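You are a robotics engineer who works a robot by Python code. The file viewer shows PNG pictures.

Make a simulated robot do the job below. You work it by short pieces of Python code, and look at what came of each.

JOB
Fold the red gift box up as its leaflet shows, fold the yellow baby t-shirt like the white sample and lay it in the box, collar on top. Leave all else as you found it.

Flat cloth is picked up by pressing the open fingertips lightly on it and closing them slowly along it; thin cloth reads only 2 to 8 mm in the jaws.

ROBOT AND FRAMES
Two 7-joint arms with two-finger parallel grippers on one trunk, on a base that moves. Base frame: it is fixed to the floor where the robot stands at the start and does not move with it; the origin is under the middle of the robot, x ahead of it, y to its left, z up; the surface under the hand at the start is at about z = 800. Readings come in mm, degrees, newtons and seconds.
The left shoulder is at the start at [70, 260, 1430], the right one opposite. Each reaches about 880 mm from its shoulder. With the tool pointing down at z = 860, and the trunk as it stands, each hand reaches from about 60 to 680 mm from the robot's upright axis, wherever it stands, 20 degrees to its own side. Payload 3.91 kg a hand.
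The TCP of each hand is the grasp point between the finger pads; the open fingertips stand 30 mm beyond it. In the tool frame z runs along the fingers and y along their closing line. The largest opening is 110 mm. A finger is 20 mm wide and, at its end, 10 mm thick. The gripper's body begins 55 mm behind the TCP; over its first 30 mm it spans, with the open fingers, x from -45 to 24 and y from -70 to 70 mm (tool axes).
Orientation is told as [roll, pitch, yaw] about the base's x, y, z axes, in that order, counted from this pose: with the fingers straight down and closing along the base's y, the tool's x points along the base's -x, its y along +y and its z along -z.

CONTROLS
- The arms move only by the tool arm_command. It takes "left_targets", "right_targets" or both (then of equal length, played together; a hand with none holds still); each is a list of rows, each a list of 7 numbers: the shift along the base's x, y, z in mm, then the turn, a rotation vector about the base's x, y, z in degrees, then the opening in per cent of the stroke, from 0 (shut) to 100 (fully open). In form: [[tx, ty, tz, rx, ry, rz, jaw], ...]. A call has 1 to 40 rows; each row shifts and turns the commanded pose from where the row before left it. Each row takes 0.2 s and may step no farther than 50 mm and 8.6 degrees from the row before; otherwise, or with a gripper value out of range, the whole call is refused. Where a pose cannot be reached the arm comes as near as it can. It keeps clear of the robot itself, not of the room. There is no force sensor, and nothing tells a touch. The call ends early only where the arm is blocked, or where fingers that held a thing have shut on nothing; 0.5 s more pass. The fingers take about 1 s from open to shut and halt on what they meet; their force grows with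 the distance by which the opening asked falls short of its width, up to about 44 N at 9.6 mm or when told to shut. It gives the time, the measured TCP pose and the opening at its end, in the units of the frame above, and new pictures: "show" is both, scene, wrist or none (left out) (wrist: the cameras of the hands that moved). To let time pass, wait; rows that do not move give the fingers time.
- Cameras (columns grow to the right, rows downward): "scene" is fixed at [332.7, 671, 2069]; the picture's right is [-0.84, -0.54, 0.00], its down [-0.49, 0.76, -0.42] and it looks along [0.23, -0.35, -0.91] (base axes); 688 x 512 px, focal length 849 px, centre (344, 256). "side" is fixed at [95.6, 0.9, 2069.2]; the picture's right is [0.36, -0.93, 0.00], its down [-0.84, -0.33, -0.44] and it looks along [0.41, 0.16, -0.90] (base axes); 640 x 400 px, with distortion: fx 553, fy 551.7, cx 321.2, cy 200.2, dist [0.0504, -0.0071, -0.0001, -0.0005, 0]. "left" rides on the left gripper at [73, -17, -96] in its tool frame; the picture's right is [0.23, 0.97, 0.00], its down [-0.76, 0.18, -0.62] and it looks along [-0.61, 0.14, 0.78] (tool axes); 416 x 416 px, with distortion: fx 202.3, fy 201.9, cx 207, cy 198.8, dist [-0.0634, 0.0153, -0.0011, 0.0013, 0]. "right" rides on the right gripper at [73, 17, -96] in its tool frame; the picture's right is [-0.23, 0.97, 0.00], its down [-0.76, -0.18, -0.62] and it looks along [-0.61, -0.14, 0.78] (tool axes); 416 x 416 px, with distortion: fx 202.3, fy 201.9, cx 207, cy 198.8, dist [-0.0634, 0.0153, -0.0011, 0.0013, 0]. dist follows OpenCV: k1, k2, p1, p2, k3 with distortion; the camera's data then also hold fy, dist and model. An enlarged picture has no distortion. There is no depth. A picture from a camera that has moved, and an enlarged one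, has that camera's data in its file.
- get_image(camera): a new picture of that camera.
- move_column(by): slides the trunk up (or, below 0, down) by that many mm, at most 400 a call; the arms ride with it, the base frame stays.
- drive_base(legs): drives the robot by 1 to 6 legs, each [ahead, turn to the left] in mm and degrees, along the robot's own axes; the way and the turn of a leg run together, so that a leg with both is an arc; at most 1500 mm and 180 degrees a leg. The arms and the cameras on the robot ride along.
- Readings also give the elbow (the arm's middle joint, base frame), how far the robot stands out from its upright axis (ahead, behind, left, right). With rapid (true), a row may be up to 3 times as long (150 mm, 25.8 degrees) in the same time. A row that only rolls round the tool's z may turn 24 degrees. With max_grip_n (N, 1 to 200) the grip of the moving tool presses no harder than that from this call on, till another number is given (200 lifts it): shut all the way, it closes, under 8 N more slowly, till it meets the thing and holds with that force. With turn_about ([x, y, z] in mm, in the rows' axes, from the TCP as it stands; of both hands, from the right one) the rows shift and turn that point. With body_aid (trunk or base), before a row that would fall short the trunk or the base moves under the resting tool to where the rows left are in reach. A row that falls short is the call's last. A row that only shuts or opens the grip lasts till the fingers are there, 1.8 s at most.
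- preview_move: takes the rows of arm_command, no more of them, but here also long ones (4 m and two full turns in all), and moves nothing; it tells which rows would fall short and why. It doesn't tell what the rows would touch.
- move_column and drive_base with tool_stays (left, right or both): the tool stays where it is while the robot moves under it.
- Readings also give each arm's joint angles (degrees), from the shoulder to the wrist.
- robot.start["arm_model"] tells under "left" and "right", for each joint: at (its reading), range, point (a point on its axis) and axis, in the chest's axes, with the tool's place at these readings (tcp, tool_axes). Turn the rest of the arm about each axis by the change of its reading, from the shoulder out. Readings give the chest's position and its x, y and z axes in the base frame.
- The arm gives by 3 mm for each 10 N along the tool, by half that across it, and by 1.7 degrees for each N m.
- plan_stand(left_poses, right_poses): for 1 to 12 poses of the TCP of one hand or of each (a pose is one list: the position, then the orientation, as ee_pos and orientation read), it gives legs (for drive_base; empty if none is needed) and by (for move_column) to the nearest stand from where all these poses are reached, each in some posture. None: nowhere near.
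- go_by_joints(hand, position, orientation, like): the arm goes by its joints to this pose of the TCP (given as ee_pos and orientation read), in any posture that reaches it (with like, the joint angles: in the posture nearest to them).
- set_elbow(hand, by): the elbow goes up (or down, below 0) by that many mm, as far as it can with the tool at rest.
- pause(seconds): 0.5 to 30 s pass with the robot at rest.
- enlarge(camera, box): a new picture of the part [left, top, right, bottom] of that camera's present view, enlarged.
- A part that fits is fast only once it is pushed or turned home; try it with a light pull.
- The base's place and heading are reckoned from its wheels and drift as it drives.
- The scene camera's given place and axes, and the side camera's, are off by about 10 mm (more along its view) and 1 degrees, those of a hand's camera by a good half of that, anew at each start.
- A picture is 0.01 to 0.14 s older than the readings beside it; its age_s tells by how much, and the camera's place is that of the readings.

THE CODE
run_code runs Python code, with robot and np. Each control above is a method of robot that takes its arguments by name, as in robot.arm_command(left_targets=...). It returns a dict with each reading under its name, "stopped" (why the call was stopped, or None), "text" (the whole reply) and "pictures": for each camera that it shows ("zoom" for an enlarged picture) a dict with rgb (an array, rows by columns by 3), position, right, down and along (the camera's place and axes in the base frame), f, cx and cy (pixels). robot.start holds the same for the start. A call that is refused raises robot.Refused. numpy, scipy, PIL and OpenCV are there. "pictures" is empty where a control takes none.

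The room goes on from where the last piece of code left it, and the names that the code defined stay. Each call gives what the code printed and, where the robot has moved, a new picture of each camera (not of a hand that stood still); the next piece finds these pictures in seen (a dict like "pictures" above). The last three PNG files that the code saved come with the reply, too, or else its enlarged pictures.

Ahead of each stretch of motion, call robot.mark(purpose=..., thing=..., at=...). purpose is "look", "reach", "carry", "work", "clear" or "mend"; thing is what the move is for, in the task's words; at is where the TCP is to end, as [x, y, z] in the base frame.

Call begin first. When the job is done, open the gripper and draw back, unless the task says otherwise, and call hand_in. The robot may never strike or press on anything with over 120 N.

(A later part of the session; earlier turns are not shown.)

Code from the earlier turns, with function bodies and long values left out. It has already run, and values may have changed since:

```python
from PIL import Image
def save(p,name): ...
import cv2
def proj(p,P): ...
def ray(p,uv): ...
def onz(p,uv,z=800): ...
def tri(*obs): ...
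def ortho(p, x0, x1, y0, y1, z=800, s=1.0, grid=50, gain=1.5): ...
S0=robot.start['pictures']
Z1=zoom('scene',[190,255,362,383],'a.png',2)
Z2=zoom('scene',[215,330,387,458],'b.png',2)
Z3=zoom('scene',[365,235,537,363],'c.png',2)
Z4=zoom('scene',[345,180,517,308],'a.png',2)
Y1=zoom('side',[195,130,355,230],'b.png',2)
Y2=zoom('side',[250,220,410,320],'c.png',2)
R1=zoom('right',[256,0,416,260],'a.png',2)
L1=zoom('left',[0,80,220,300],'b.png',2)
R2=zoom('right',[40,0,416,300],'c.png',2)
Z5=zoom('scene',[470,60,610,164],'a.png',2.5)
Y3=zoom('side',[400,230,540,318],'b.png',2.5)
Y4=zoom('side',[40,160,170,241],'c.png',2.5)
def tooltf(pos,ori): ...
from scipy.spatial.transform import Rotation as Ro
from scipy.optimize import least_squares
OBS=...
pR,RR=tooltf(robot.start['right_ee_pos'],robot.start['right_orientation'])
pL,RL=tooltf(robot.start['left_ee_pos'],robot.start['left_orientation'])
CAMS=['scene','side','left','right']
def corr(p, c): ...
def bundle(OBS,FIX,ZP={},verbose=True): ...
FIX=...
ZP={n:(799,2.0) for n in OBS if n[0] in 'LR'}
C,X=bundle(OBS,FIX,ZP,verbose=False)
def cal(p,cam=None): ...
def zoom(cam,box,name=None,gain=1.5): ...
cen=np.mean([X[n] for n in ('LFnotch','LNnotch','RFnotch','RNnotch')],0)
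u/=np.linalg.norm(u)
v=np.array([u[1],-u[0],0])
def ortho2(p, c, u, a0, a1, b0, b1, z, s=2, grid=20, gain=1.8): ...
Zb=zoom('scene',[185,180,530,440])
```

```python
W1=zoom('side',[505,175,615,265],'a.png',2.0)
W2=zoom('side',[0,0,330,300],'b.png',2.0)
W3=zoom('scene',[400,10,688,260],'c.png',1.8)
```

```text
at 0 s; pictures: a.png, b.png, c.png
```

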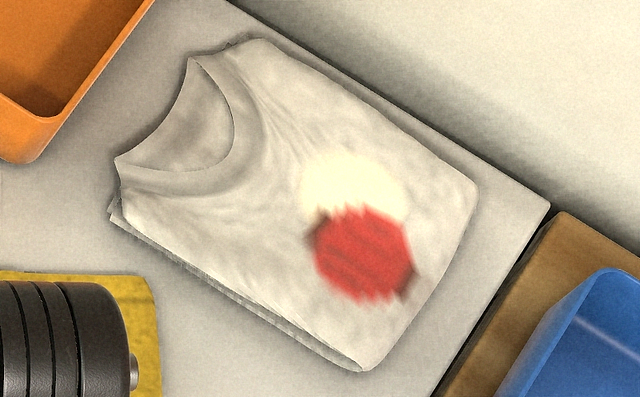

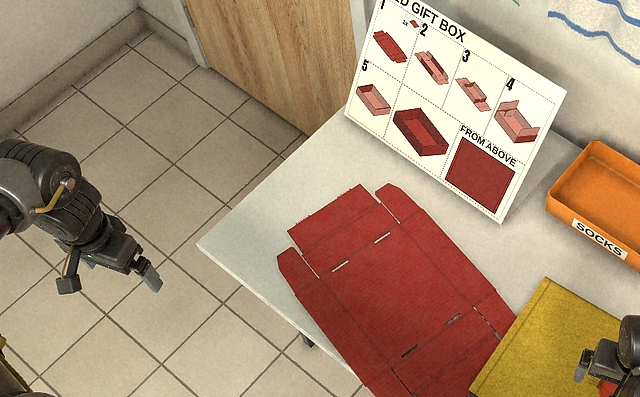

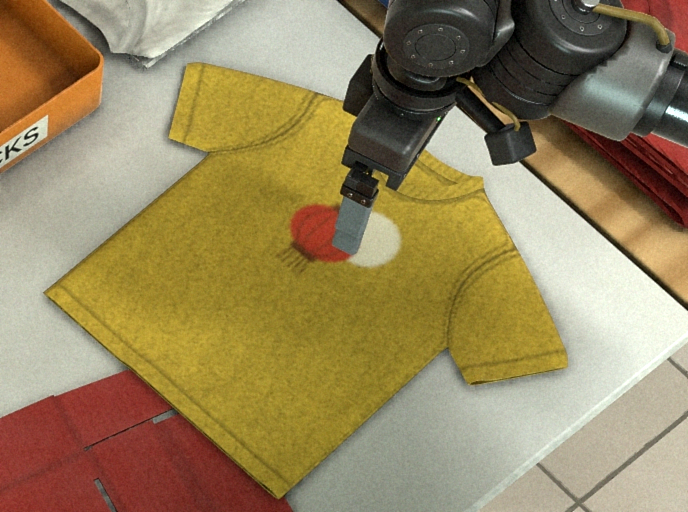

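```python
ZT=798
e=[onz(cal(Y4),(509,120),ZT),onz(cal(Y4),(640,228),ZT),onz(cal(Z2),(467,512),ZT),onz(cal(Z2),(688,335),ZT),onz(cal(Z3),(688,237),ZT),onz(cal(W3),(468,512),ZT),onz(cal(W3),(688,328),ZT)]
e=np.array(e); print(e.round(1))
k=np.polyfit(e[:,1],e[:,0],1); ang=np.degrees(np.arctan(k[0])); print(k,ang)
ES=np.array([np.sin(np.radians(ang)),np.cos(np.radians(ang)),0]); ED=np.array([ES[1],-ES[0],0])
def sd(P): P=np.array(P,float); return np.array([P@ES,P@ED,P[2]]).round(1)
for q in e: print(sd(q))
print('box',sd(cen))
for n,uv in dict(hemF=(45,293),hemN=(281,498),pitF=(208,152),pitN=(447,348),cuffF1=(168,137),cuffF2=(190,63),cuffN1=(470,384),cuffN2=(567,366),shF=(320,95),shN=(520,252),colN=(483,178)).items(): print(n,sd(onz(cal(W3),uv,801)))
for n,uv in dict(c1=(112,160),c2=(190,57),s1=(108,212),s2=(262,38),b1=(365,372),b2=(478,185),tc=(550,205)).items(): print(n,sd(onz(cal(W1),uv,812 if n!='tc' else 798)))
for uv in ((345,116),(500,222)): print('leaflet',sd(onz(cal(W2),uv,ZT)))
print('foot',sd(onz(cal(W2),(308,346),20)),sd(onz(cal(S0['scene'],'scene'),(542,297),20)))
print('door',sd(onz(cal(W2),(210,68),0)),sd(onz(cal(W2),(305,135),0)),'wall',sd(onz(cal(W2),(10,138),0)),sd(onz(cal(W2),(150,30),0)))
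import inspect
print([m for m in dir(robot) if not m.startswith('_')])
```

```text
[[ 560.6  664.3  798. ]
 [ 528.6  570.5  798. ]
 [ 503.2  485.9  798. ]
 [ 469.5  384.9  798. ]
 [ 369.8   89.1  798. ]
 [ 338.2   -2.8  798. ]
 [ 259.8 -253.2  798. ]]
[3.29805223e-01 3.41482206e+02] 18.252825437462167
[806.5 324.3 798. ]
[707.3 323.3 798. ]
[619.1 325.7 798. ]
[512.5 325.3 798. ]
[200.4 323.3 798. ]
[103.3 322.1 798. ]
[-159.1  326.1  798. ]
box [437.1 488.9 799. ]
hemF [236.4 691.2 801. ]
hemN [211.6 424.3 801. ]
pitF [ 33.4 711.7 801. ]
pitN [ 11.5 438.5 801. ]
cuffF1 [ 50.  746.1 801. ]
cuffF2 [-18.9 794.8 801. ]
cuffN1 [ 21.  402.4 801. ]
cuffN2 [-52.8 363.9 801. ]
shF [-84.9 694.3 801. ]
shN [-103.1  466.   801. ]
colN [-133.1  539.4  801. ]
c1 [ 33.3 841.7 812. ]
c2 [ 31.8 926.9 812. ]
s1 [ 18.7 812.4 812. ]
s2 [  5.6 963.9 812. ]
b1 [-137.8  817.3  812. ]
b2 [-134.3  957.1  812. ]
tc [-173.5  980.9  798. ]
leaflet [786.  735.6 798. ]
leaflet [374.4 734.7 798. ]
foot [774.4 438.2  20. ] [-136.1  442.6   20. ]
door [1782.5  995.1    0. ] [1313.3  994.9    0. ] wall [2091.5  351.3    0. ] [2088.6  981.     0. ]
['Refused', 'start']
at 0 s; pictures: none, as the robot has not moved
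```

```python
W4=zoom('side',[0,200,320,400],'a.png',2.5)
W5=zoom('left',[0,0,416,260],'b.png',2.0)
def pts(h,ori,pos): return list(pos)+list(ori)
def W(s,d,z): return s*ES+d*ED+np.array([0,0,z])
print(robot.preview_move(left_targets=[[20,-450,-20,0,0,-90,100]],right_targets=[[-100,0,30,0,0,90,100]])['text'])
```

```text
right hand would fall short: row 1 (row 1: the arm would meet the robot's body; short by 98.0 mm and 85.0 degrees; another posture of the arm reaches the last pose; with body_aid the robot looks for a place from which the rows are in reach)
at 0 s; pictures: scene, side, a.png, b.png
```

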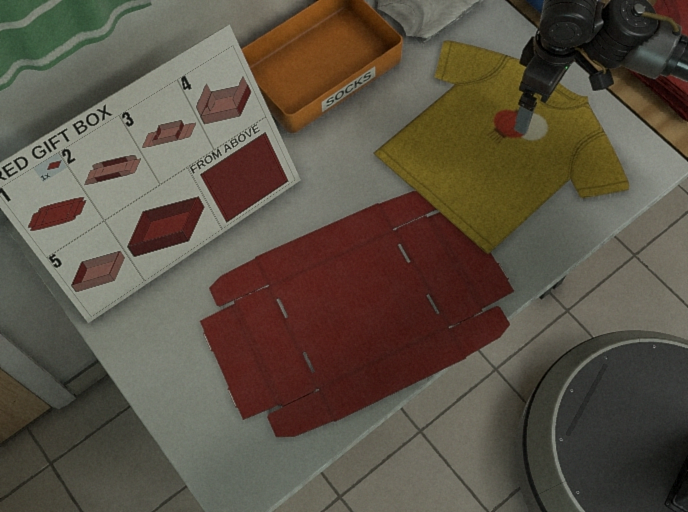

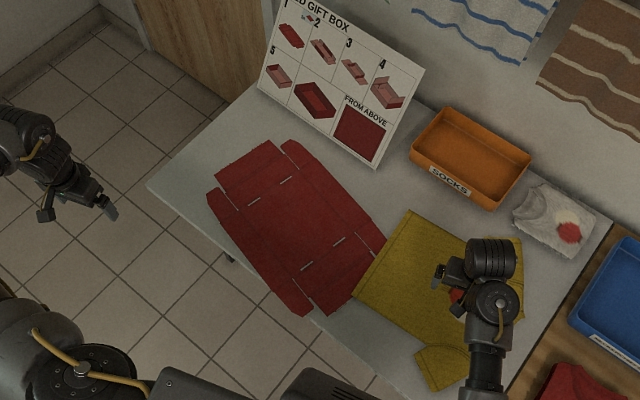

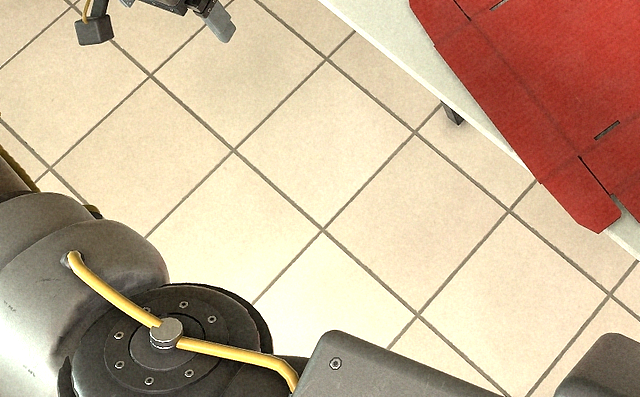

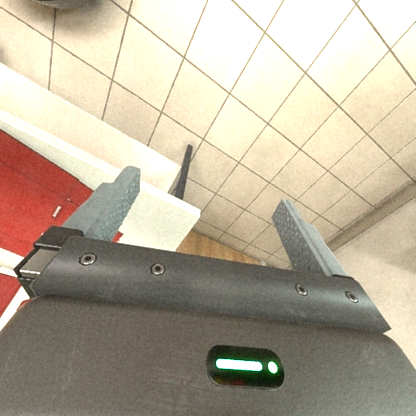

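```python
AM=robot.start['arm_model']
def fk(h,q):
    m=AM[h]; T=np.eye(4); P=[]; 
    for i in range(7):
        ax=np.array(m['axis'][i]); ax/=np.linalg.norm(ax); pt=np.array(m['point'][i])
        P.append(T[:3,:3]@pt+T[:3,3])
        R=Ro.from_rotvec(ax*np.radians(q[i]-m['at'][i])).as_matrix(); A=np.eye(4); A[:3,:3]=R; A[:3,3]=pt-R@pt
        T=T@A
    return T[:3,:3]@np.array(m['tcp'])+T[:3,3], T[:3,:3]@np.array(m['tool_axes']).T, np.array(P)
def Rt(ori): return Ro.from_euler('xyz',ori,degrees=True).as_matrix()@np.diag([-1,1,-1.])
def ik(h,p,R,q0,fixq=None):
    lo,hi=np.array(AM[h]['range']).T
    def f(q):
        a,b,_=fk(h,q); r=np.r_[(a-p)/3,np.degrees(Ro.from_matrix(b@R.T).as_rotvec()),(q-q0)*1e-3]
        if fixq: r=np.r_[r,(q[fixq[0]]-fixq[1])*0.3]
        return r
    s=least_squares(f,np.clip(q0,lo+1e-3,hi-1e-3),bounds=(lo,hi)); return s.x,np.linalg.norm(s.fun[:6])
for h in ('left','right'):
    _,_,P=fk(h,AM[h]['at']); print(np.linalg.norm(np.diff(P,axis=0),axis=1).round(0))
qR=np.array(AM['right']['at']); qL=np.array(AM['left']['at'])
for ch in (1430,1280):
  for p in ([300,-40,830],[450,-40,830],[610,-40,830],[450,-250,830]):
    print(ch,p)
    for j2 in (0,20,40,60,80):
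        q,e=ik('right',np.array(p)-[0,0,ch],Rt([0,0,90]),np.array([40,j2,-40,80,-40,-60,0.]),(1,j2))
        if e<1: print('   ',q.round(0),(fk('right',q)[2][3]+[0,0,ch]).round(0))
```

```text
[ 72. 113. 267. 234.  77.  55.]
[ 72. 114. 267. 234.  77.  55.]
1430 [300, -40, 830]
    [  8.  -0. -36.  83. -84. -85.  30.] [ 150. -241. 1059.]
    [ 34.   9. -83.  85. -77. -54.  65.] [ 285. -287. 1118.]
1430 [450, -40, 830]
    [ 32.  -0. -48.  56. -67. -65.  18.] [ 289. -237. 1121.]
1430 [610, -40, 830]
1430 [450, -250, 830]
    [  6.   0.  -1.  83.  -5. -89. -85.] [ 142. -260. 1057.]
    [ 23.  20. -29.  70. -77. -61.   7.] [ 237. -376. 1109.]
    [ 47.  31. -86.  76. -60. -30.  36.] [ 323. -427. 1201.]
1280 [300, -40, 830]
1280 [450, -40, 830]
    [  22.   -1.  -49.   94.   39. -115.  -80.] [ 233. -228.  939.]
1280 [610, -40, 830]
    [ 60.  -9. -38.  25. -73. -61.   9.] [ 404. -186. 1116.]
1280 [450, -250, 830]
    [ 65.  37. -89. 102. -79. -23.  63.] [ 361. -462. 1143.]
at 0 s; pictures: none, as the robot has not moved
```

```python
rng=np.random.default_rng(0)
def sols(h,p,R,ch=1430,n=14):
    out=[]
    for j3 in np.linspace(-110,20,n):
        for q0 in ([30,20,j3,70,-40,-50,0.],):
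            q,e=ik(h,np.array(p)-[0,0,ch],R,np.array(q0),(2,j3))
            if e<0.5 and abs(q[2]-j3)<2: out.append(q)
    return out
for ch in (1430,1370):
  for p in ([300,-40,830],[450,-40,830],[600,-40,830],[450,-250,830]):
    print(ch,p)
    for q in sols('right',p,Rt([0,0,90]),ch,8): print('   ',q.round(0),(fk('right',q)[2][3]+[0,0,ch]).round(0))
```

```text
1430 [300, -40, 830]
    [  50.    4. -110.   87.  -64.  -39.   81.] [ 354. -260. 1178.]
    [ 39.   8. -91.  85. -74. -49.  71.] [ 309. -279. 1136.]
    [ 29.   7. -73.  83. -82. -60.  61.] [ 259. -280. 1102.]
    [  8.  -0. -36.  83. -83. -86.  29.] [ 147. -240. 1059.]
1430 [450, -40, 830]
    [  58.   -1. -110.   60.  -57.  -18.   61.] [ 385. -228. 1222.]
    [ 51.   2. -91.  57. -64. -31.  49.] [ 362. -241. 1189.]
    [ 43.   2. -73.  56. -68. -45.  37.] [ 335. -245. 1159.]
    [ 35.   1. -54.  56. -68. -59.  23.] [ 302. -241. 1130.]
    [ 26.  -2. -36.  60. -59. -75.   2.] [ 257. -228. 1101.]
1430 [600, -40, 830]
1430 [450, -250, 830]
    [  59.   28. -110.   78.  -50.  -19.   48.] [ 363. -413. 1243.]
    [ 50.  30. -91.  76. -59. -27.  39.] [ 334. -422. 1210.]
    [ 41.  30. -73.  74. -66. -36.  30.] [ 304. -421. 1178.]
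    [ 33.  27. -54.  72. -72. -46.  21.] [ 275. -409. 1147.]
    [ 26.  22. -36.  71. -76. -57.  11.] [ 247. -386. 1119.]
    [ 20.  16. -17.  70. -77. -70.  -2.] [ 220. -353. 1094.]
    [ 13.   6.   1.  74. -65. -84. -28.] [ 184. -302. 1070.]
1370 [300, -40, 830]
    [  57.    4. -110.   99.  -74.  -36.   96.] [ 382. -255. 1154.]
    [  -5.   -1.  -36.  104.  -18. -101.  -37.] [  64. -236.  991.]
    [  -7.  -11.  -17.  101.  -60. -105.  -15.] [  55. -177. 1000.]
1370 [450, -40, 830]
    [  65.    2. -110.   74.  -63.  -18.   72.] [ 410. -245. 1203.]
    [ 56.   4. -91.  70. -74. -30.  62.] [ 385. -258. 1159.]
    [ 48.   4. -73.  67. -82. -44.  54.] [ 356. -256. 1121.]
1370 [600, -40, 830]
    [ 56. -13. -36.  10. -43. -56. -22.] [ 385. -158. 1185.]
    [ 40. -15. -17.  37.   0. -79. -68.] [ 325. -154. 1110.]
1370 [450, -250, 830]
    [  66.   31. -110.   89.  -57.  -20.   56.] [ 374. -433. 1223.]
    [ 56.  33. -91.  87. -67. -27.  49.] [ 346. -443. 1184.]
    [ 46.  33. -73.  85. -77. -35.  43.] [ 318. -440. 1145.]
    [   6.   -1.    1.   94.   -8. -100.  -84.] [ 140. -253.  997.]
    [  11.   -7.   20.   89.  -57. -103.  -53.] [ 168. -222. 1005.]
at 0 s; pictures: none, as the robot has not moved
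```

```python
from scipy.spatial.transform import Slerp
for ch in (1370,1340):
  for p in ([380,-130,940],[280,-40,830],[480,-40,830],[400,-250,830],[560,-100,830]):
    print(ch,p)
    for j3 in (-110,-95,-80):
        q,e=ik('right',np.array(p)-[0,0,ch],Rt([0,0,90]),np.array([50,20,j3,80,-60,-30,50.]),(2,j3))
        print('   ',q.round(0),(fk('right',q)[2][3]+[0,0,ch]).round(0),round(e,1))
q,e=ik('left',np.array([400,130,940])-[0,0,1370],Rt([0,0,-90]),np.array([50,20,-95,80,-60,-30,50.]),(2,-100)); print(q.round(0),e)
print(robot.preview_move(left_targets=[[0,-500,-10,0,0,-90,100]])['text'])
```

```text
1370 [380, -130, 940]
    [  77.   18. -110.  115.  -73.  -21.   96.] [ 427. -348. 1276.] 0.0
    [ 69.  20. -98. 114. -84. -24.  94.] [ 410. -361. 1234.] 0.4
    [ 67.  22. -95. 114. -84. -24.  91.] [ 403. -371. 1226.] 2.1
1370 [280, -40, 830]
    [  55.    3. -110.  101.  -76.  -38.   99.] [ 375. -252. 1145.] 0.0
    [ 48.   6. -99. 100. -84. -43.  95.] [ 348. -269. 1112.] 0.7
    [ 45.   8. -94. 100. -84. -45.  90.] [ 335. -284. 1099.] 2.9
1370 [480, -40, 830]
    [  66.    0. -110.   66.  -62.  -14.   67.] [ 412. -234. 1207.] 0.0
    [ 60.   2. -95.  63. -70. -24.  58.] [ 395. -244. 1176.] 0.0
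    [ 53.   3. -80.  61. -76. -35.  50.] [ 376. -247. 1146.] 0.0
1370 [400, -250, 830]
    [  64.   35. -110.   99.  -58.  -27.   61.] [ 359. -452. 1214.] 0.0
    [ 55.  36. -95.  98. -66. -31.  56.] [ 332. -461. 1182.] 0.0
    [ 46.  36. -80.  97. -75. -36.  52.] [ 306. -461. 1151.] 0.0
1370 [560, -100, 830]
    [  67.    2. -110.   48.  -60.   -4.   49.] [ 416. -241. 1215.] 0.0
    [ 63.   3. -95.  44. -66. -14.  40.] [ 406. -246. 1194.] 0.0
    [ 58.   3. -80.  42. -70. -26.  31.] [ 395. -249. 1175.] 0.0
1340 [380, -130, 940]
    [  81.   18. -110.  119.  -74.  -18.  100.] [ 434. -347. 1275.] 0.0
    [ 74.  20. -99. 118. -84. -20.  98.] [ 421. -360. 1234.] 0.5
    [ 73.  21. -97. 118. -84. -20.  96.] [ 416. -369. 1228.] 2.1
1340 [280, -40, 830]
    [  59.    2. -110.  107.  -79.  -36.  107.] [ 389. -245. 1135.] 0.0
    [  54.    5. -103.  106.  -84.  -38.  103.] [ 374. -261. 1113.] 1.3
    [  52.    7. -100.  106.  -84.  -39.   99.] [ 366. -275. 1103.] 3.2
1340 [480, -40, 830]
    [  70.    2. -110.   72.  -65.  -13.   71.] [ 422. -242. 1200.] 0.0
    [ 63.   3. -95.  69. -74. -23.  64.] [ 406. -252. 1164.] 0.0
    [ 56.   3. -80.  66. -81. -34.  57.] [ 386. -253. 1131.] 0.0
1340 [400, -250, 830]
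    [  67.   36. -110.  104.  -61.  -26.   65.] [ 364. -458. 1204.] 0.0
    [ 58.  37. -95. 103. -71. -30.  62.] [ 339. -466. 1170.] 0.0
    [ 49.  37. -80. 102. -80. -34.  58.] [ 315. -466. 1136.] 0.0
1340 [560, -100, 830]
    [  71.    4. -110.   56.  -62.   -4.   54.] [ 426. -256. 1207.] 0.0
    [ 66.   5. -95.  52. -69. -15.  45.] [ 415. -262. 1182.] 0.0
    [ 61.   5. -80.  49. -75. -26.  38.] [ 403. -263. 1159.] 0.0
[  71.   20. -100.  110.  -81.  -22.   90.] 9.603748014582927e-05
every row is in reach
at 0 s; pictures: scene, side
```

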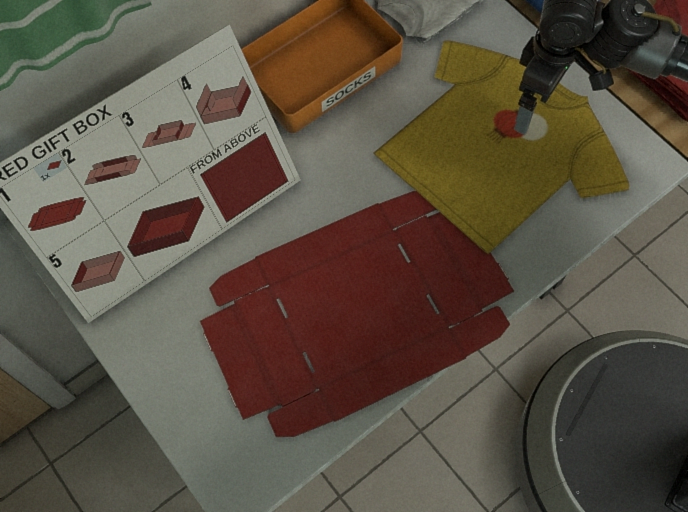

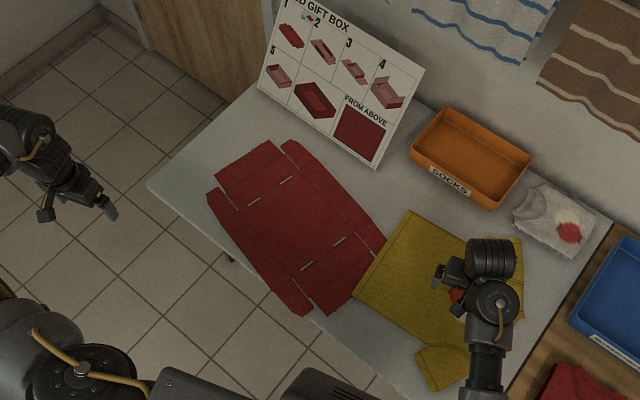

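```python
ST={}; CMD={}
def upd(r):
    for k,v_ in r.items():
        if k not in('pictures','text'): ST[k]=v_
    return r
upd(robot.start)
def meas(h): return np.array(ST[h+'_ee_pos'],float),Rt(ST[h+'_orientation'])
def sync(h,jaw=None):
    p,R=meas(h); CMD[h]=[p,R,CMD[h][2] if (jaw is None and h in CMD) else (100 if jaw is None else jaw)]
sync('left');sync('right')
def rep(r=None):
    if r is not None and r.get('stopped'): print('STOPPED',r['stopped']); print(r['text'])
    for h in ('left','right'):
        p,R=meas(h); e=p-CMD[h][0]
        print(h,'sdz',sd(p),'err(s,d,z)',sd(e),'rot err',np.degrees(Ro.from_matrix(R@CMD[h][1].T).as_rotvec()).round(1),'grip',ST[h+'_grip_width'],'q',np.round(ST[h+'_joint angles']).astype(int).tolist())
def mkrows(h,poses):
    p,R,j=CMD[h]; rows=[]
    for (p2,R2,j2) in poses:
        rows.append([float(x) for x in np.r_[p2-p,np.degrees(Ro.from_matrix(R2@R.T).as_rotvec()),np.clip(j2,0,100)]]); p,R=p2,R2
    return rows
def interp(a,b,n,ease=False):
    sl=Slerp([0,1],Ro.from_matrix([a[1],b[1]])); out=[]
    for i in range(1,n+1):
        t=i/n
        if ease: t=0.5*t+0.5*(3*t*t-2*t**3)
        out.append([a[0]+(b[0]-a[0])*t,sl(t).as_matrix(),a[2]+(b[2]-a[2])*t])
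    return out
def path(h,wps,start=None,v=35,w=7):
    # wps: (pos,R or None,jaw or None[,n rows])
    cur=list(start or CMD[h]); out=[]
    for wp in wps:
        nxt=[np.array(wp[0],float) if wp[0] is not None else cur[0],wp[1] if wp[1] is not None else cur[1],wp[2] if wp[2] is not None else cur[2]]
        dist=np.linalg.norm(nxt[0]-cur[0]); an=np.degrees(Ro.from_matrix(nxt[1]@cur[1].T).magnitude())
        n=max(int(np.ceil(dist/v)),int(np.ceil(an/w)),1) if len(wp)<4 else max(wp[3],int(np.ceil(dist/49)),int(np.ceil(an/8.4)))
        out+=interp(cur,nxt,n); cur=nxt
    return out
def pad(L,R_):
    n=max(len(L or []),len(R_ or []))
    if L: L=L+[L[-1]]*(n-len(L))
    if R_: R_=R_+[R_[-1]]*(n-len(R_))
    return L,R_,n
def prev(L=None,R=None):
    L,R,n=pad(L,R); k=int(np.ceil(n/40)); idx=list(range(k-1,n,k)); 
    if idx[-1]!=n-1: idx[-1]=n-1
    kw={}
    if L: kw['left_targets']=mkrows('left',[L[i] for i in idx])
    if R: kw['right_targets']=mkrows('right',[R[i] for i in idx])
    t=robot.preview_move(**kw)['text']; print('preview:',t); return 'every row is in reach' in t
def go(L=None,R=None,quiet=False,**extra):
    L,R,n=pad(L,R)
    for i in range(0,n,40):
        kw=dict(extra)
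        if L: kw['left_targets']=mkrows('left',L[i:i+40])
        if R: kw['right_targets']=mkrows('right',R[i:i+40])
        r=upd(robot.arm_command(**kw))
        if L: CMD['left']=list(L[i:i+40][-1])
        if R: CMD['right']=list(R[i:i+40][-1])
        if r.get('stopped'):
            rep(r); raise RuntimeError('stopped')
    if not quiet: rep(r)
    return r
qr,e=ik('right',np.array([340,-200,930])-[0,0,1430],Rt([0,0,90]),np.array([50,20,-95,80,-60,-30,50.]),(2,-108)); print(qr.round(0),e)
robot.mark(purpose='reach',thing='red gift box',at=[340,-200,930])
r=upd(robot.go_by_joints(hand='right',position=[340,-200,930],orientation=[0,0,90],like=[float(x) for x in qr])); sync('right'); rep(r)
L=path('left',[([420,80,930],Rt([0,0,-102.8]),100)],v=42)
if prev(L):
    robot.mark(purpose='reach',thing='red gift box',at=[420,80,930])
    r=go(L); print(r['text'])
```

```text
[  63.   30. -108.  115.  -70.  -34.   82.] 8.6050958388098e-05
left sdz [ 741.1  178.7 1012.3] err(s,d,z) [ 0.3  0.1 -0.3] rot err [0. 0. 0.] grip 110.1 q [58, 74, -79, 73, -69, -2, 88]
right sdz [-83.2 385.7 930.1] err(s,d,z) [0. 0. 0.] rot err [0. 0. 0.] grip 110.1 q [66, 29, -111, 115, -68, -33, 83]
preview: every row is in reach
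left sdz [208.6 372.9 929.9] err(s,d,z) [ 1.1 -0.9 -0.1] rot err [-0.  -0.1 -0. ] grip 110.1 q [68, 11, -107, 92, -69, -23, 68]
right sdz [-82.3 385.4 930. ] err(s,d,z) [ 0.9 -0.3 -0.1] rot err [0. 0. 0.] grip 110.1 q [65, 29, -111, 115, -68, -33, 83]
t: 7.1
left_ee_pos: [419.5, 81.3, 929.9]
left_orientation: [0.1, 0.0, -102.8]
left_grip_width: 110.1
left_joint angles: [67.8, 10.6, -107.1, 92.1, -69.4, -22.7, 67.9]
left_elbow: [416.0, 301.0, 1279.0]
right_ee_pos: [340.2, -198.9, 930.0]
right_orientation: [-0.1, 0.1, 89.9]
right_grip_width: 110.1
right_joint angles: [65.3, 29.3, -111.3, 114.8, -67.5, -33.4, 83.0]
right_elbow: [378.0, -420.0, 1276.0]
left joints allow a turn about the tool's z of: [250.0, -110.0]
trunk travel left (down, up): [-940.0, 0.0]
robot x, y, heading: [-2.7, -1.4, 0.1]
stands out: [510.0, 280.0, 370.0, 490.0]
chest position: [0.2, 1.0, 1430.0]
chest axes: [[1.0, 0.0, -0.0001], [0.0, 1.0, -0.0007], [0.0001, 0.0007, 1.0]]
at 7 s; pictures: scene, right, left, side
```

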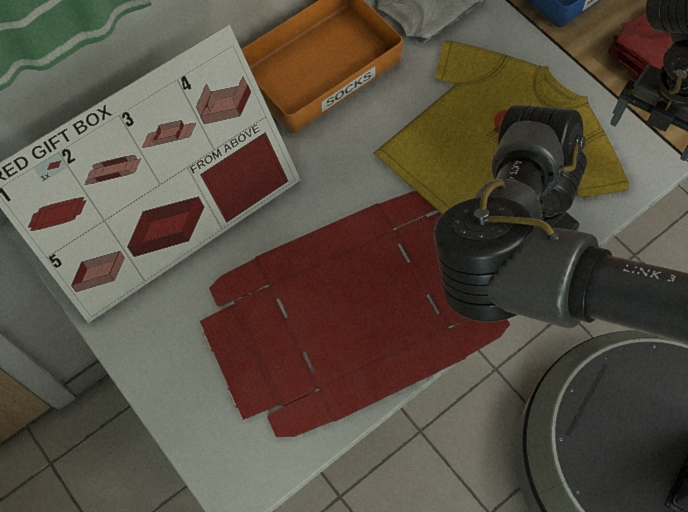

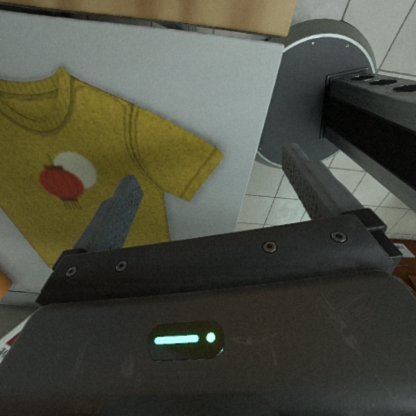

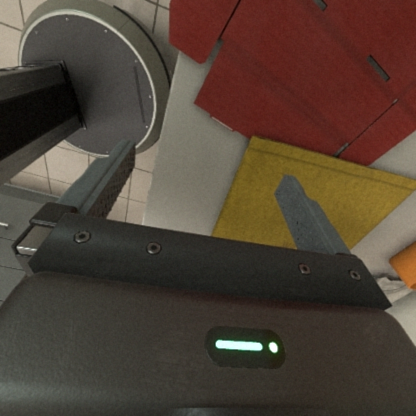

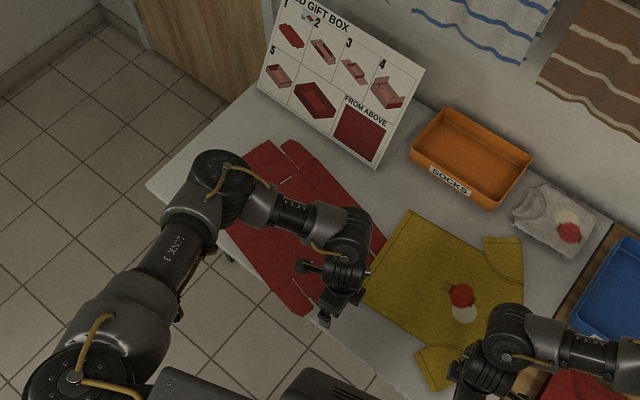

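```python
L2=zoom('left',[160,0,416,200],'a.png',2.0)
L3=zoom('left',[166,0,296,160],'b.png',2.0)
R3=zoom('right',[0,40,240,260],'c.png',2.0)
for n in X:
    q=proj(cal(L2),X[n])[0]
    if (q>0).all() and (q<416).all(): print(n,q.round(0),proj(cal(L3),X[n])[0].round(0))
print(proj(cal(R3),X['lantern']))
def up(p,name,k=2,gain=2.0):
    im=cv2.resize(p['rgb'],None,fx=k,fy=k,interpolation=cv2.INTER_CUBIC); Image.fromarray(np.clip(im*float(gain),0,255).astype(np.uint8)).save(name)
up(L2,'a.png');up(L3,'b.png');up(R3,'c.png')
```

```text
RFslot [353. 141.] [586. 158.]
RNslot [240.  14.] [407. -44.]
RNout [92. 99.] [171.  91.]
RNflap [ 51. 208.] [108. 264.]
RNtip [  9. 107.] [ 41. 104.]
RNch [ 9. 41.] [40. -1.]
hemN [144. 260.] [254. 347.]
RFnotch [383. 193.] [634. 240.]
RFout [300. 269.] [502. 360.]
[[105.9049126  260.42349253]]
at 7 s; pictures: a.png, b.png, c.png
```

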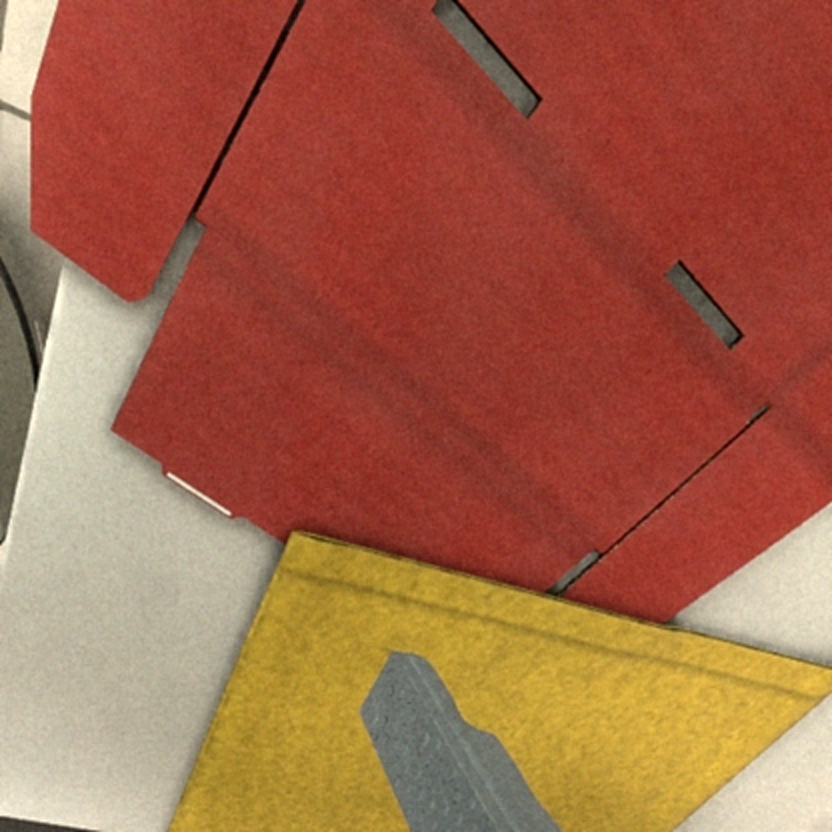

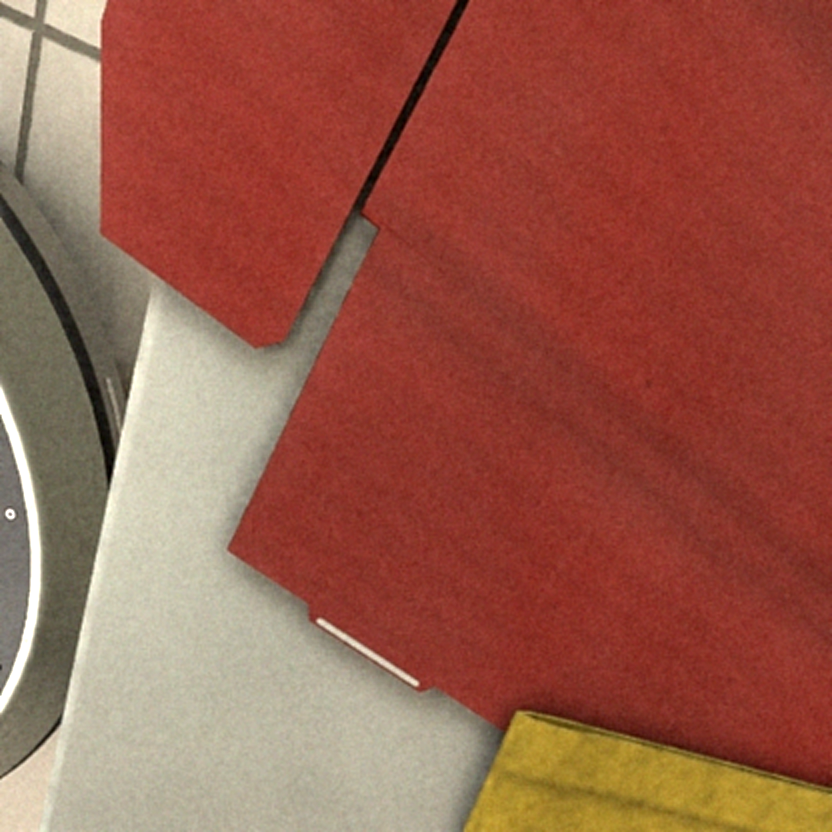

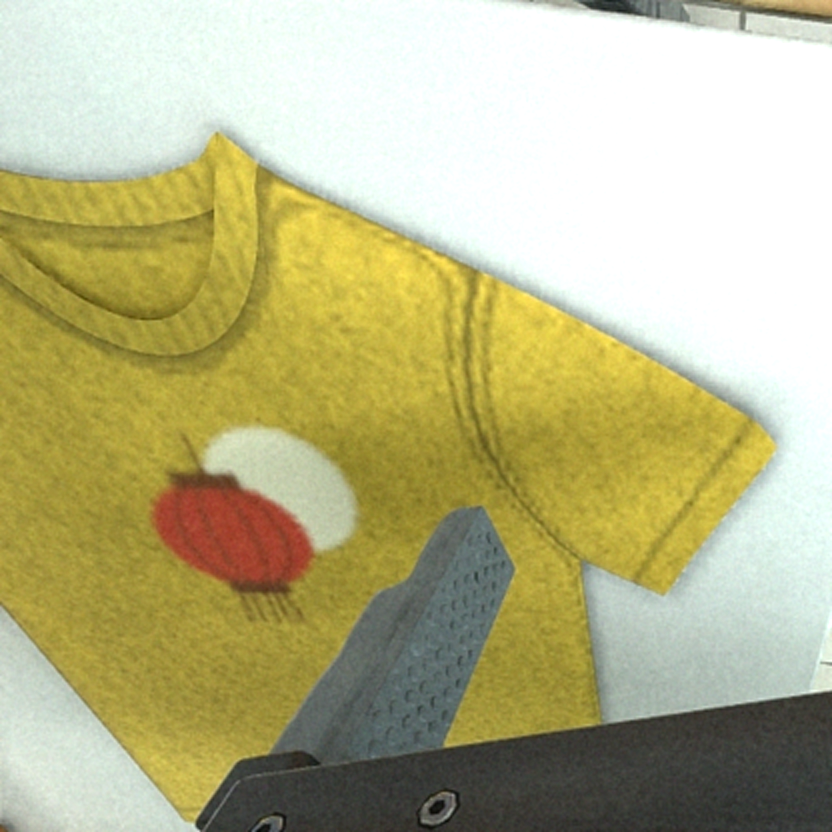

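```python
F1=zoom('left',[95,120,165,190]);F2=zoom('left',[255,155,325,225]);F3=zoom('right',[95,155,165,225]);F4=zoom('right',[255,120,325,190])
im=np.vstack([np.hstack([F1['rgb'],F2['rgb']]),np.hstack([F3['rgb'],F4['rgb']])])
Image.fromarray(np.clip(im*2.5,0,255).astype(np.uint8)).save('a.png')
for F,h,sy in ((F1,'left',-1),(F2,'left',1),(F3,'right',-1),(F4,'right',1)):
    p,R=meas(h); P=[p+R@np.array([sx*10,sy*55,30]) for sx in(1,-1)]
    print(h,sy,proj(F,P).round(0).tolist(),proj(cal(F),P).round(0).tolist())
Z6=zoom('scene',[520,50,660,210],'b.png',2)
Y5=zoom('side',[400,290,510,400],'c.png',2)
```

```text
left -1 [[206.0, 138.0], [208.0, 288.0]] [[218.0, 110.0], [220.0, 258.0]]
left 1 [[169.0, 121.0], [101.0, 244.0]] [[158.0, 85.0], [93.0, 207.0]]
right -1 [[216.0, 114.0], [283.0, 237.0]] [[213.0, 87.0], [277.0, 211.0]]
right 1 [[184.0, 129.0], [182.0, 281.0]] [[167.0, 123.0], [163.0, 274.0]]
at 7 s; pictures: a.png, b.png, c.png
```

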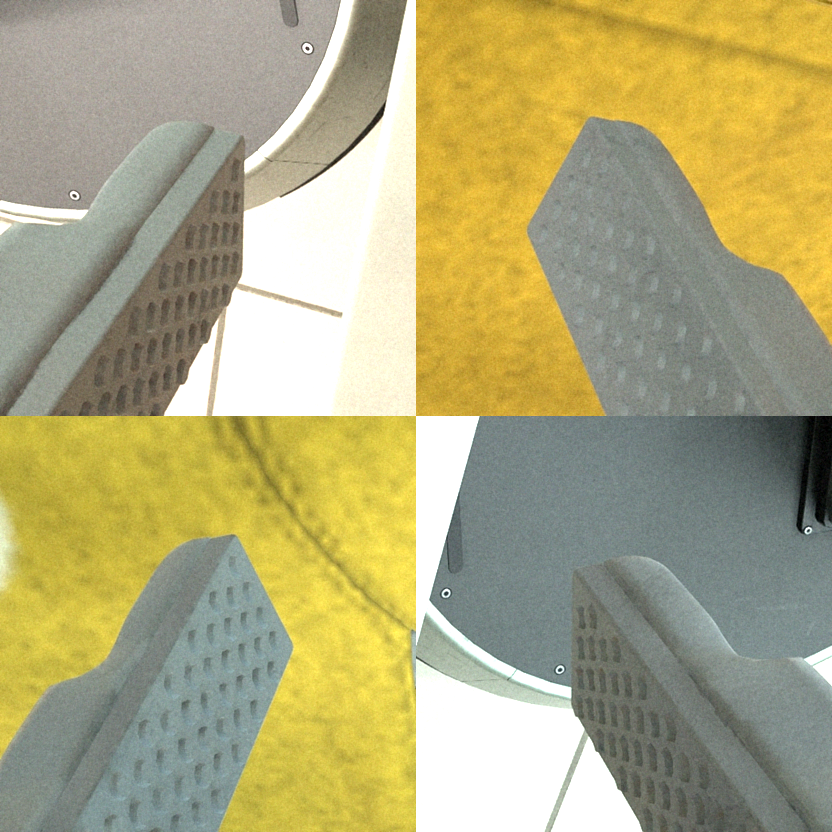

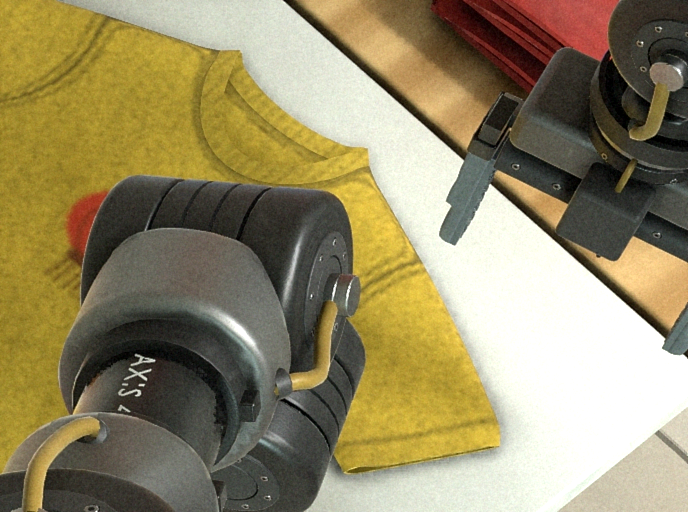

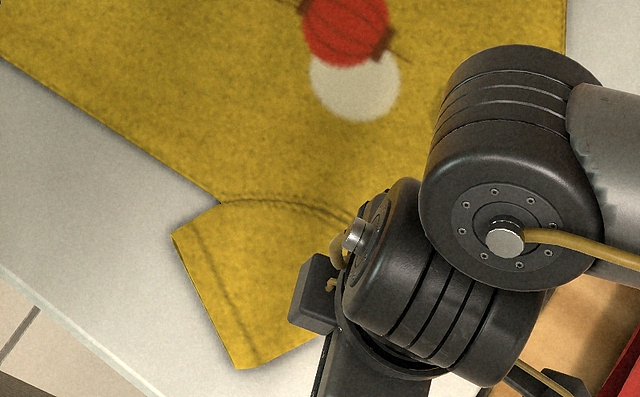

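```python
FIXF=[]
for F,h,sy,uvs in ((F1,'left',-1,[(243,137),(241,279)]),(F2,'left',1,[(176,117),(111,230)]),(F3,'right',-1,[(234,119),(293,231)]),(F4,'right',1,[(157,154),(157,296)])):
    p,R=meas(h)
    for sx,uv in zip((1,-1),uvs): FIXF.append((F,uv,p+R@np.array([sx*9.5,sy*55,30]),4))
h2=lambda u,v:(u/2-.25,v/2-.25)
OBS['RFslot'].append((L2,h2(704,304))); OBS['RNout']+= [(L2,h2(195,217)),(L3,h2(362,213))]
OBS['RNflap']+=[(L2,h2(112,430)),(L3,h2(229,549))]; OBS['RNtip']+=[(L2,h2(31,230)),(L3,h2(101,234))]
OBS['RNch']+=[(L2,h2(31,97))]; OBS['hemN']+=[(L2,h2(292,531)),(L3,h2(517,712))]
OBS['RFnotch'].append((L2,h2(767,407))); OBS['RFout'].append((L2,h2(599,554)))
OBS['collarN']=[(R3,h2(218,131)),(Z5,(579,179)),(Z6,(368,148))]
OBS['cuffN1']=[(R3,h2(666,596)),(Y5,(171,234)),(W3,(470,384))]
OBS['cuffN2']=[(R3,h2(777,447)),(Y5,(237,368)),(Z6,(500,446))]
OBS['pitN']=[(R3,h2(582,561)),(Y5,(220,203)),(W3,(447,348))]
OBS['lantern']+=[(R3,h2(232,532)),(Y5,(346,24))]
del OBS['tcorner']
ZP={n:(799,5.0) for n in OBS if n[0] in 'LR'}
C,X=bundle(OBS,FIX+FIXF,ZP)
```

```text
cost 33.175799091192395
scene [-5.55 -3.66  5.17 -0.37 -0.73  0.28]
side [-0.49 -0.73 14.37 -0.04  0.14  0.62]
left [-3.07  1.72 -4.6   0.07  0.17 -0.21]
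right [ 0.31  0.72 -6.95  0.31  0.14 -0.67]
LFtip [818.  364.1 799.2] [[-0.2, -0.3], [-0.4, 0.6]]
LFch [815.4 336.8 799.6] [[-0.1, -0.2], [-0.2, 0.3]]
LFwall [788.1 279.  797.1] [[-0.0, -0.2], [-0.3, 0.1]]
LFnotch [739.3 309.3 801.2] [[-0.1, 0.0], [0.1, 0.2]]
LFout [771.6 360.6 797.2] [[0.4, 0.5], [0.6, -1.0]]
LFflap [797.5 417.7 798. ] [[-0.0, -0.1], [-0.1, 0.0]]
LFslot [698.3 329.  800.5] [[0.0, -0.2], [-0.4, 0.1]]
LNslot [613.3 380.6 800.6] [[0.2, 0.0], [-0.3, 0.0], [0.2, 0.1], [0.1, -0.3]]
LNflap [646.6 508.6 799.1] [[0.2, 0.3], [0.4, -0.5]]
LNtip [589.4 503.3 798.1] [[0.0, -0.0], [-0.1, -0.0]]
LNch [566.7 487.8 797.8] [[0.3, 0.3], [0.3, -0.6]]
LNwall [528.1 436.4 798.8] [[-0.1, 0.4], [0.4, 0.7], [-0.4, 1.4]]
LNnotch [576.9 408.7 799.5] [[-0.1, -0.1], [-0.2, 0.3]]
LNout [608.6 459.6 797.7] [[0.2, 0.2], [0.3, -0.5]]
RFslot [585.4 142.4 800.5] [[0.3, 0.4], [0.1, 0.3], [0.9, 0.4]]
RNslot [500.4 194.  800.6] [[-0.3, 0.5], [0.8, 0.4]]
RNnotch [458.5 212.9 798.8] [[-0.2, -0.2], [-0.3, 0.3]]
RNout [427.8 161.4 798. ] [[-1.2, -1.3], [-0.3, 1.3], [-0.1, -0.1], [-0.6, -0.3]]
RNflap [402.1 105.1 799.9] [[-0.3, -0.7], [0.5, 0.4], [-0.4, -0.7], [-0.3, -0.4]]
RNtip [380.6 157.9 800.4] [[0.3, 0.2], [0.7, -0.1], [0.0, 0.0], [0.1, -0.3]]
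RNch [383.6 185.  799.4] [[0.2, 0.2], [-0.8, -0.6], [0.2, 0.6]]
RNwall [411.4 243.6 800.8] [[0.2, 0.4], [0.5, -0.4]]
hemN [468.5  71.5 805. ] [[-0.6, 0.2], [-0.4, 0.0], [0.3, 0.6], [-0.5, 0.3]]
RFnotch [623.  114.3 799.1] [[-0.3, -0.5], [0.1, 0.0], [0.2, -1.0], [-0.2, -0.3]]
RFout [589.7  63.1 800.9] [[0.6, 0.3], [-0.1, 0.6], [-0.4, 1.2], [0.9, -0.5]]
RFwall [670.7  86.5 799. ] [[-0.2, -0.4], [0.2, -1.1]]
lantern [ 559.7 -170.1  798.5] [[1.5, 1.1], [-0.3, 1.8], [0.1, 2.3], [0.8, -1.4], [0.0, -3.7]]
collarN [ 468.9 -292.8  803. ] [[-1.0, -0.0], [0.4, 0.4], [-0.3, 0.5]]
cuffN1 [ 388.1 -102.   806.6] [[-0.4, 0.1], [-0.5, 0.8], [-0.5, -0.7]]
cuffN2 [ 327.6 -160.9  803.5] [[0.5, -0.4], [-1.0, 0.5], [-0.6, -1.0]]
pitN [ 418.7 -125.3  801.8] [[0.6, -0.5], [-0.3, -0.6], [0.3, -0.5]]
fix [-1.7 -6. ]
fix [ 4.4 -2.7]
fix [ 3.8 -2.2]
fix [-7.2 -1.9]
fix [2.2 0.7]
fix [ 1.7 -2.7]
fix [-2.4  1.4]
fix [-0.9  1.7]
fix [-0.2  0.5]
fix [-0.6  1.4]
fix [1.2 1.7]
fix [-0.3 -3.6]
at 7 s; pictures: none, as the robot has not moved
```

```python
tgt=W(500,70,0); x0,y0,h0=ST['robot x, y, heading']
dv=tgt[:2]-[x0,y0]; b=np.degrees(np.arctan2(dv[1],dv[0])); D=np.linalg.norm(dv)
legs=[[0,float(b-h0)],[float(D),0],[0,float(-ang-b)]]; print(legs)
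robot.mark(purpose='reach',thing='red gift box',at=[float(x) for x in W(580,490,930)])
r=upd(robot.drive_base(legs=legs)); sync('left');sync('right'); rep(r); print(r['text'])
```

```text
[[0, 63.4738796978462], [507.32836213445694, 0], [0, -81.82670513530837]]
left sdz [580.1 492.1 929.8] err(s,d,z) [0. 0. 0.] rot err [0. 0. 0.] grip 110.1 q [68, 11, -107, 92, -69, -23, 68]
right sdz [298.3 415.6 929.6] err(s,d,z) [0. 0. 0.] rot err [0. 0. 0.] grip 110.1 q [65, 29, -111, 115, -68, -33, 83]
t: 16.4
left_ee_pos: [649.0, 396.8, 929.8]
left_orientation: [0.1, 0.0, -120.4]
left_grip_width: 110.1
left_joint angles: [67.7, 10.7, -107.0, 92.2, -69.4, -22.8, 68.0]
left_elbow: [712.0, 607.0, 1278.0]
right_ee_pos: [488.1, 153.1, 929.6]
right_orientation: [0.0, 0.1, 72.2]
right_grip_width: 110.1
right_joint angles: [65.2, 29.4, -111.2, 114.7, -67.5, -33.3, 82.7]
right_elbow: [456.0, -69.0, 1276.0]
trunk travel left (down, up): [-940.0, 0.0]
robot x, y, heading: [227.8, 446.8, -17.8]
stands out: [510.0, 280.0, 370.0, 490.0]
chest position: [225.3, 447.6, 1430.0]
chest axes: [[0.9525, -0.3047, -0.0002], [0.3047, 0.9525, -0.0004], [0.0003, 0.0003, 1.0]]
at 16 s; pictures: scene, right, left, side
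```

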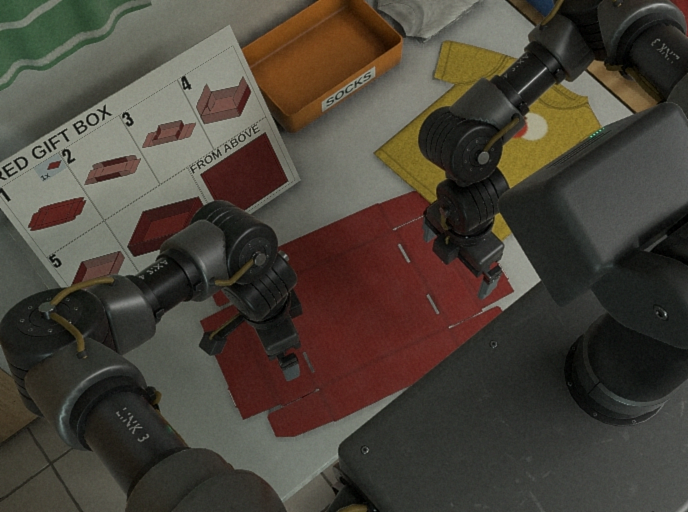

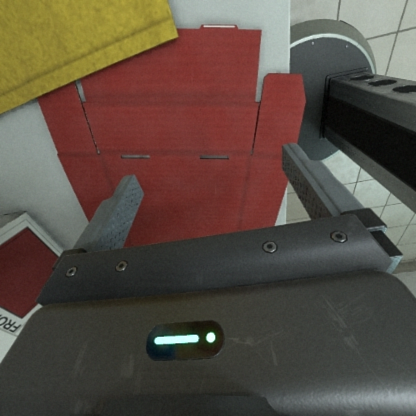

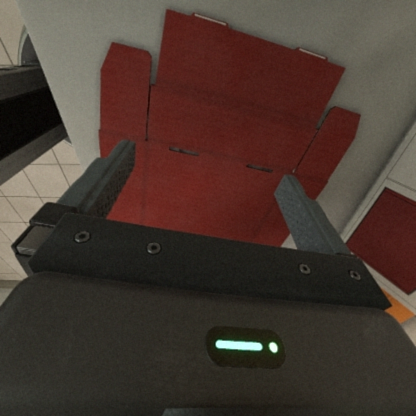

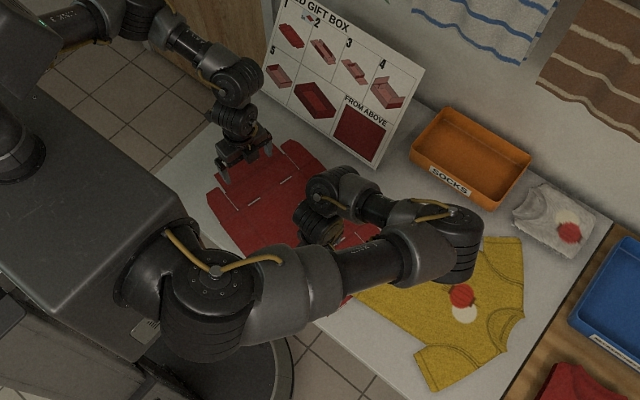

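```python
L4=zoom('left',[90,0,370,280]); R4=zoom('right',[30,0,320,280])
up(L4,'a.png',gain=2.5);up(R4,'b.png',gain=2)
for P_,nm in ((L4,'L'),(R4,'R')):
  for n in X:
    q=proj(cal(P_),X[n])[0]
    if (q>0).all() and (q<416).all(): print(nm,n,(q*2).round(0))
```

```text
L LFtip [803. 336.]
L LFch [784. 406.]
L LFwall [699. 533.]
L LFnotch [596. 510.]
L LFout [672. 379.]
L LFflap [763. 191.]
L LFslot [501. 497.]
L LNslot [287. 446.]
L LNflap [236.   8.]
L LNtip [ 75. 109.]
L LNch [ 43. 192.]
L LNwall [ 38. 377.]
L LNnotch [180. 408.]
L LNout [195. 244.]
L RFslot [372. 768.]
L RNslot [228. 747.]
L RNnotch [158. 739.]
L RNout [155. 788.]
L RNtip [100. 804.]
L RNch [ 83. 782.]
L RNwall [ 67. 727.]
L RFnotch [434. 780.]
L RFout [405. 825.]
L RFwall [506. 790.]
R LFtip [294. 820.]
R LFch [271. 804.]
R LFwall [241. 753.]
R LFnotch [319. 760.]
R LFout [334. 801.]
R LFslot [382. 756.]
R LNslot [521. 758.]
R LNtip [620. 823.]
R LNch [638. 807.]
R LNwall [662. 761.]
R LNnotch [584. 762.]
R LNout [575. 804.]
R RFslot [320. 478.]
R RNslot [533. 482.]
R RNnotch [632. 471.]
R RNout [654. 332.]
R RNflap [666. 129.]
R RNtip [774. 254.]
R RNch [783. 327.]
R RNwall [753. 479.]
R hemN [437. 146.]
R RFnotch [218. 466.]
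R RFout [171. 324.]
R RFwall [ 99. 466.]
at 16 s; pictures: a.png, b.png
```

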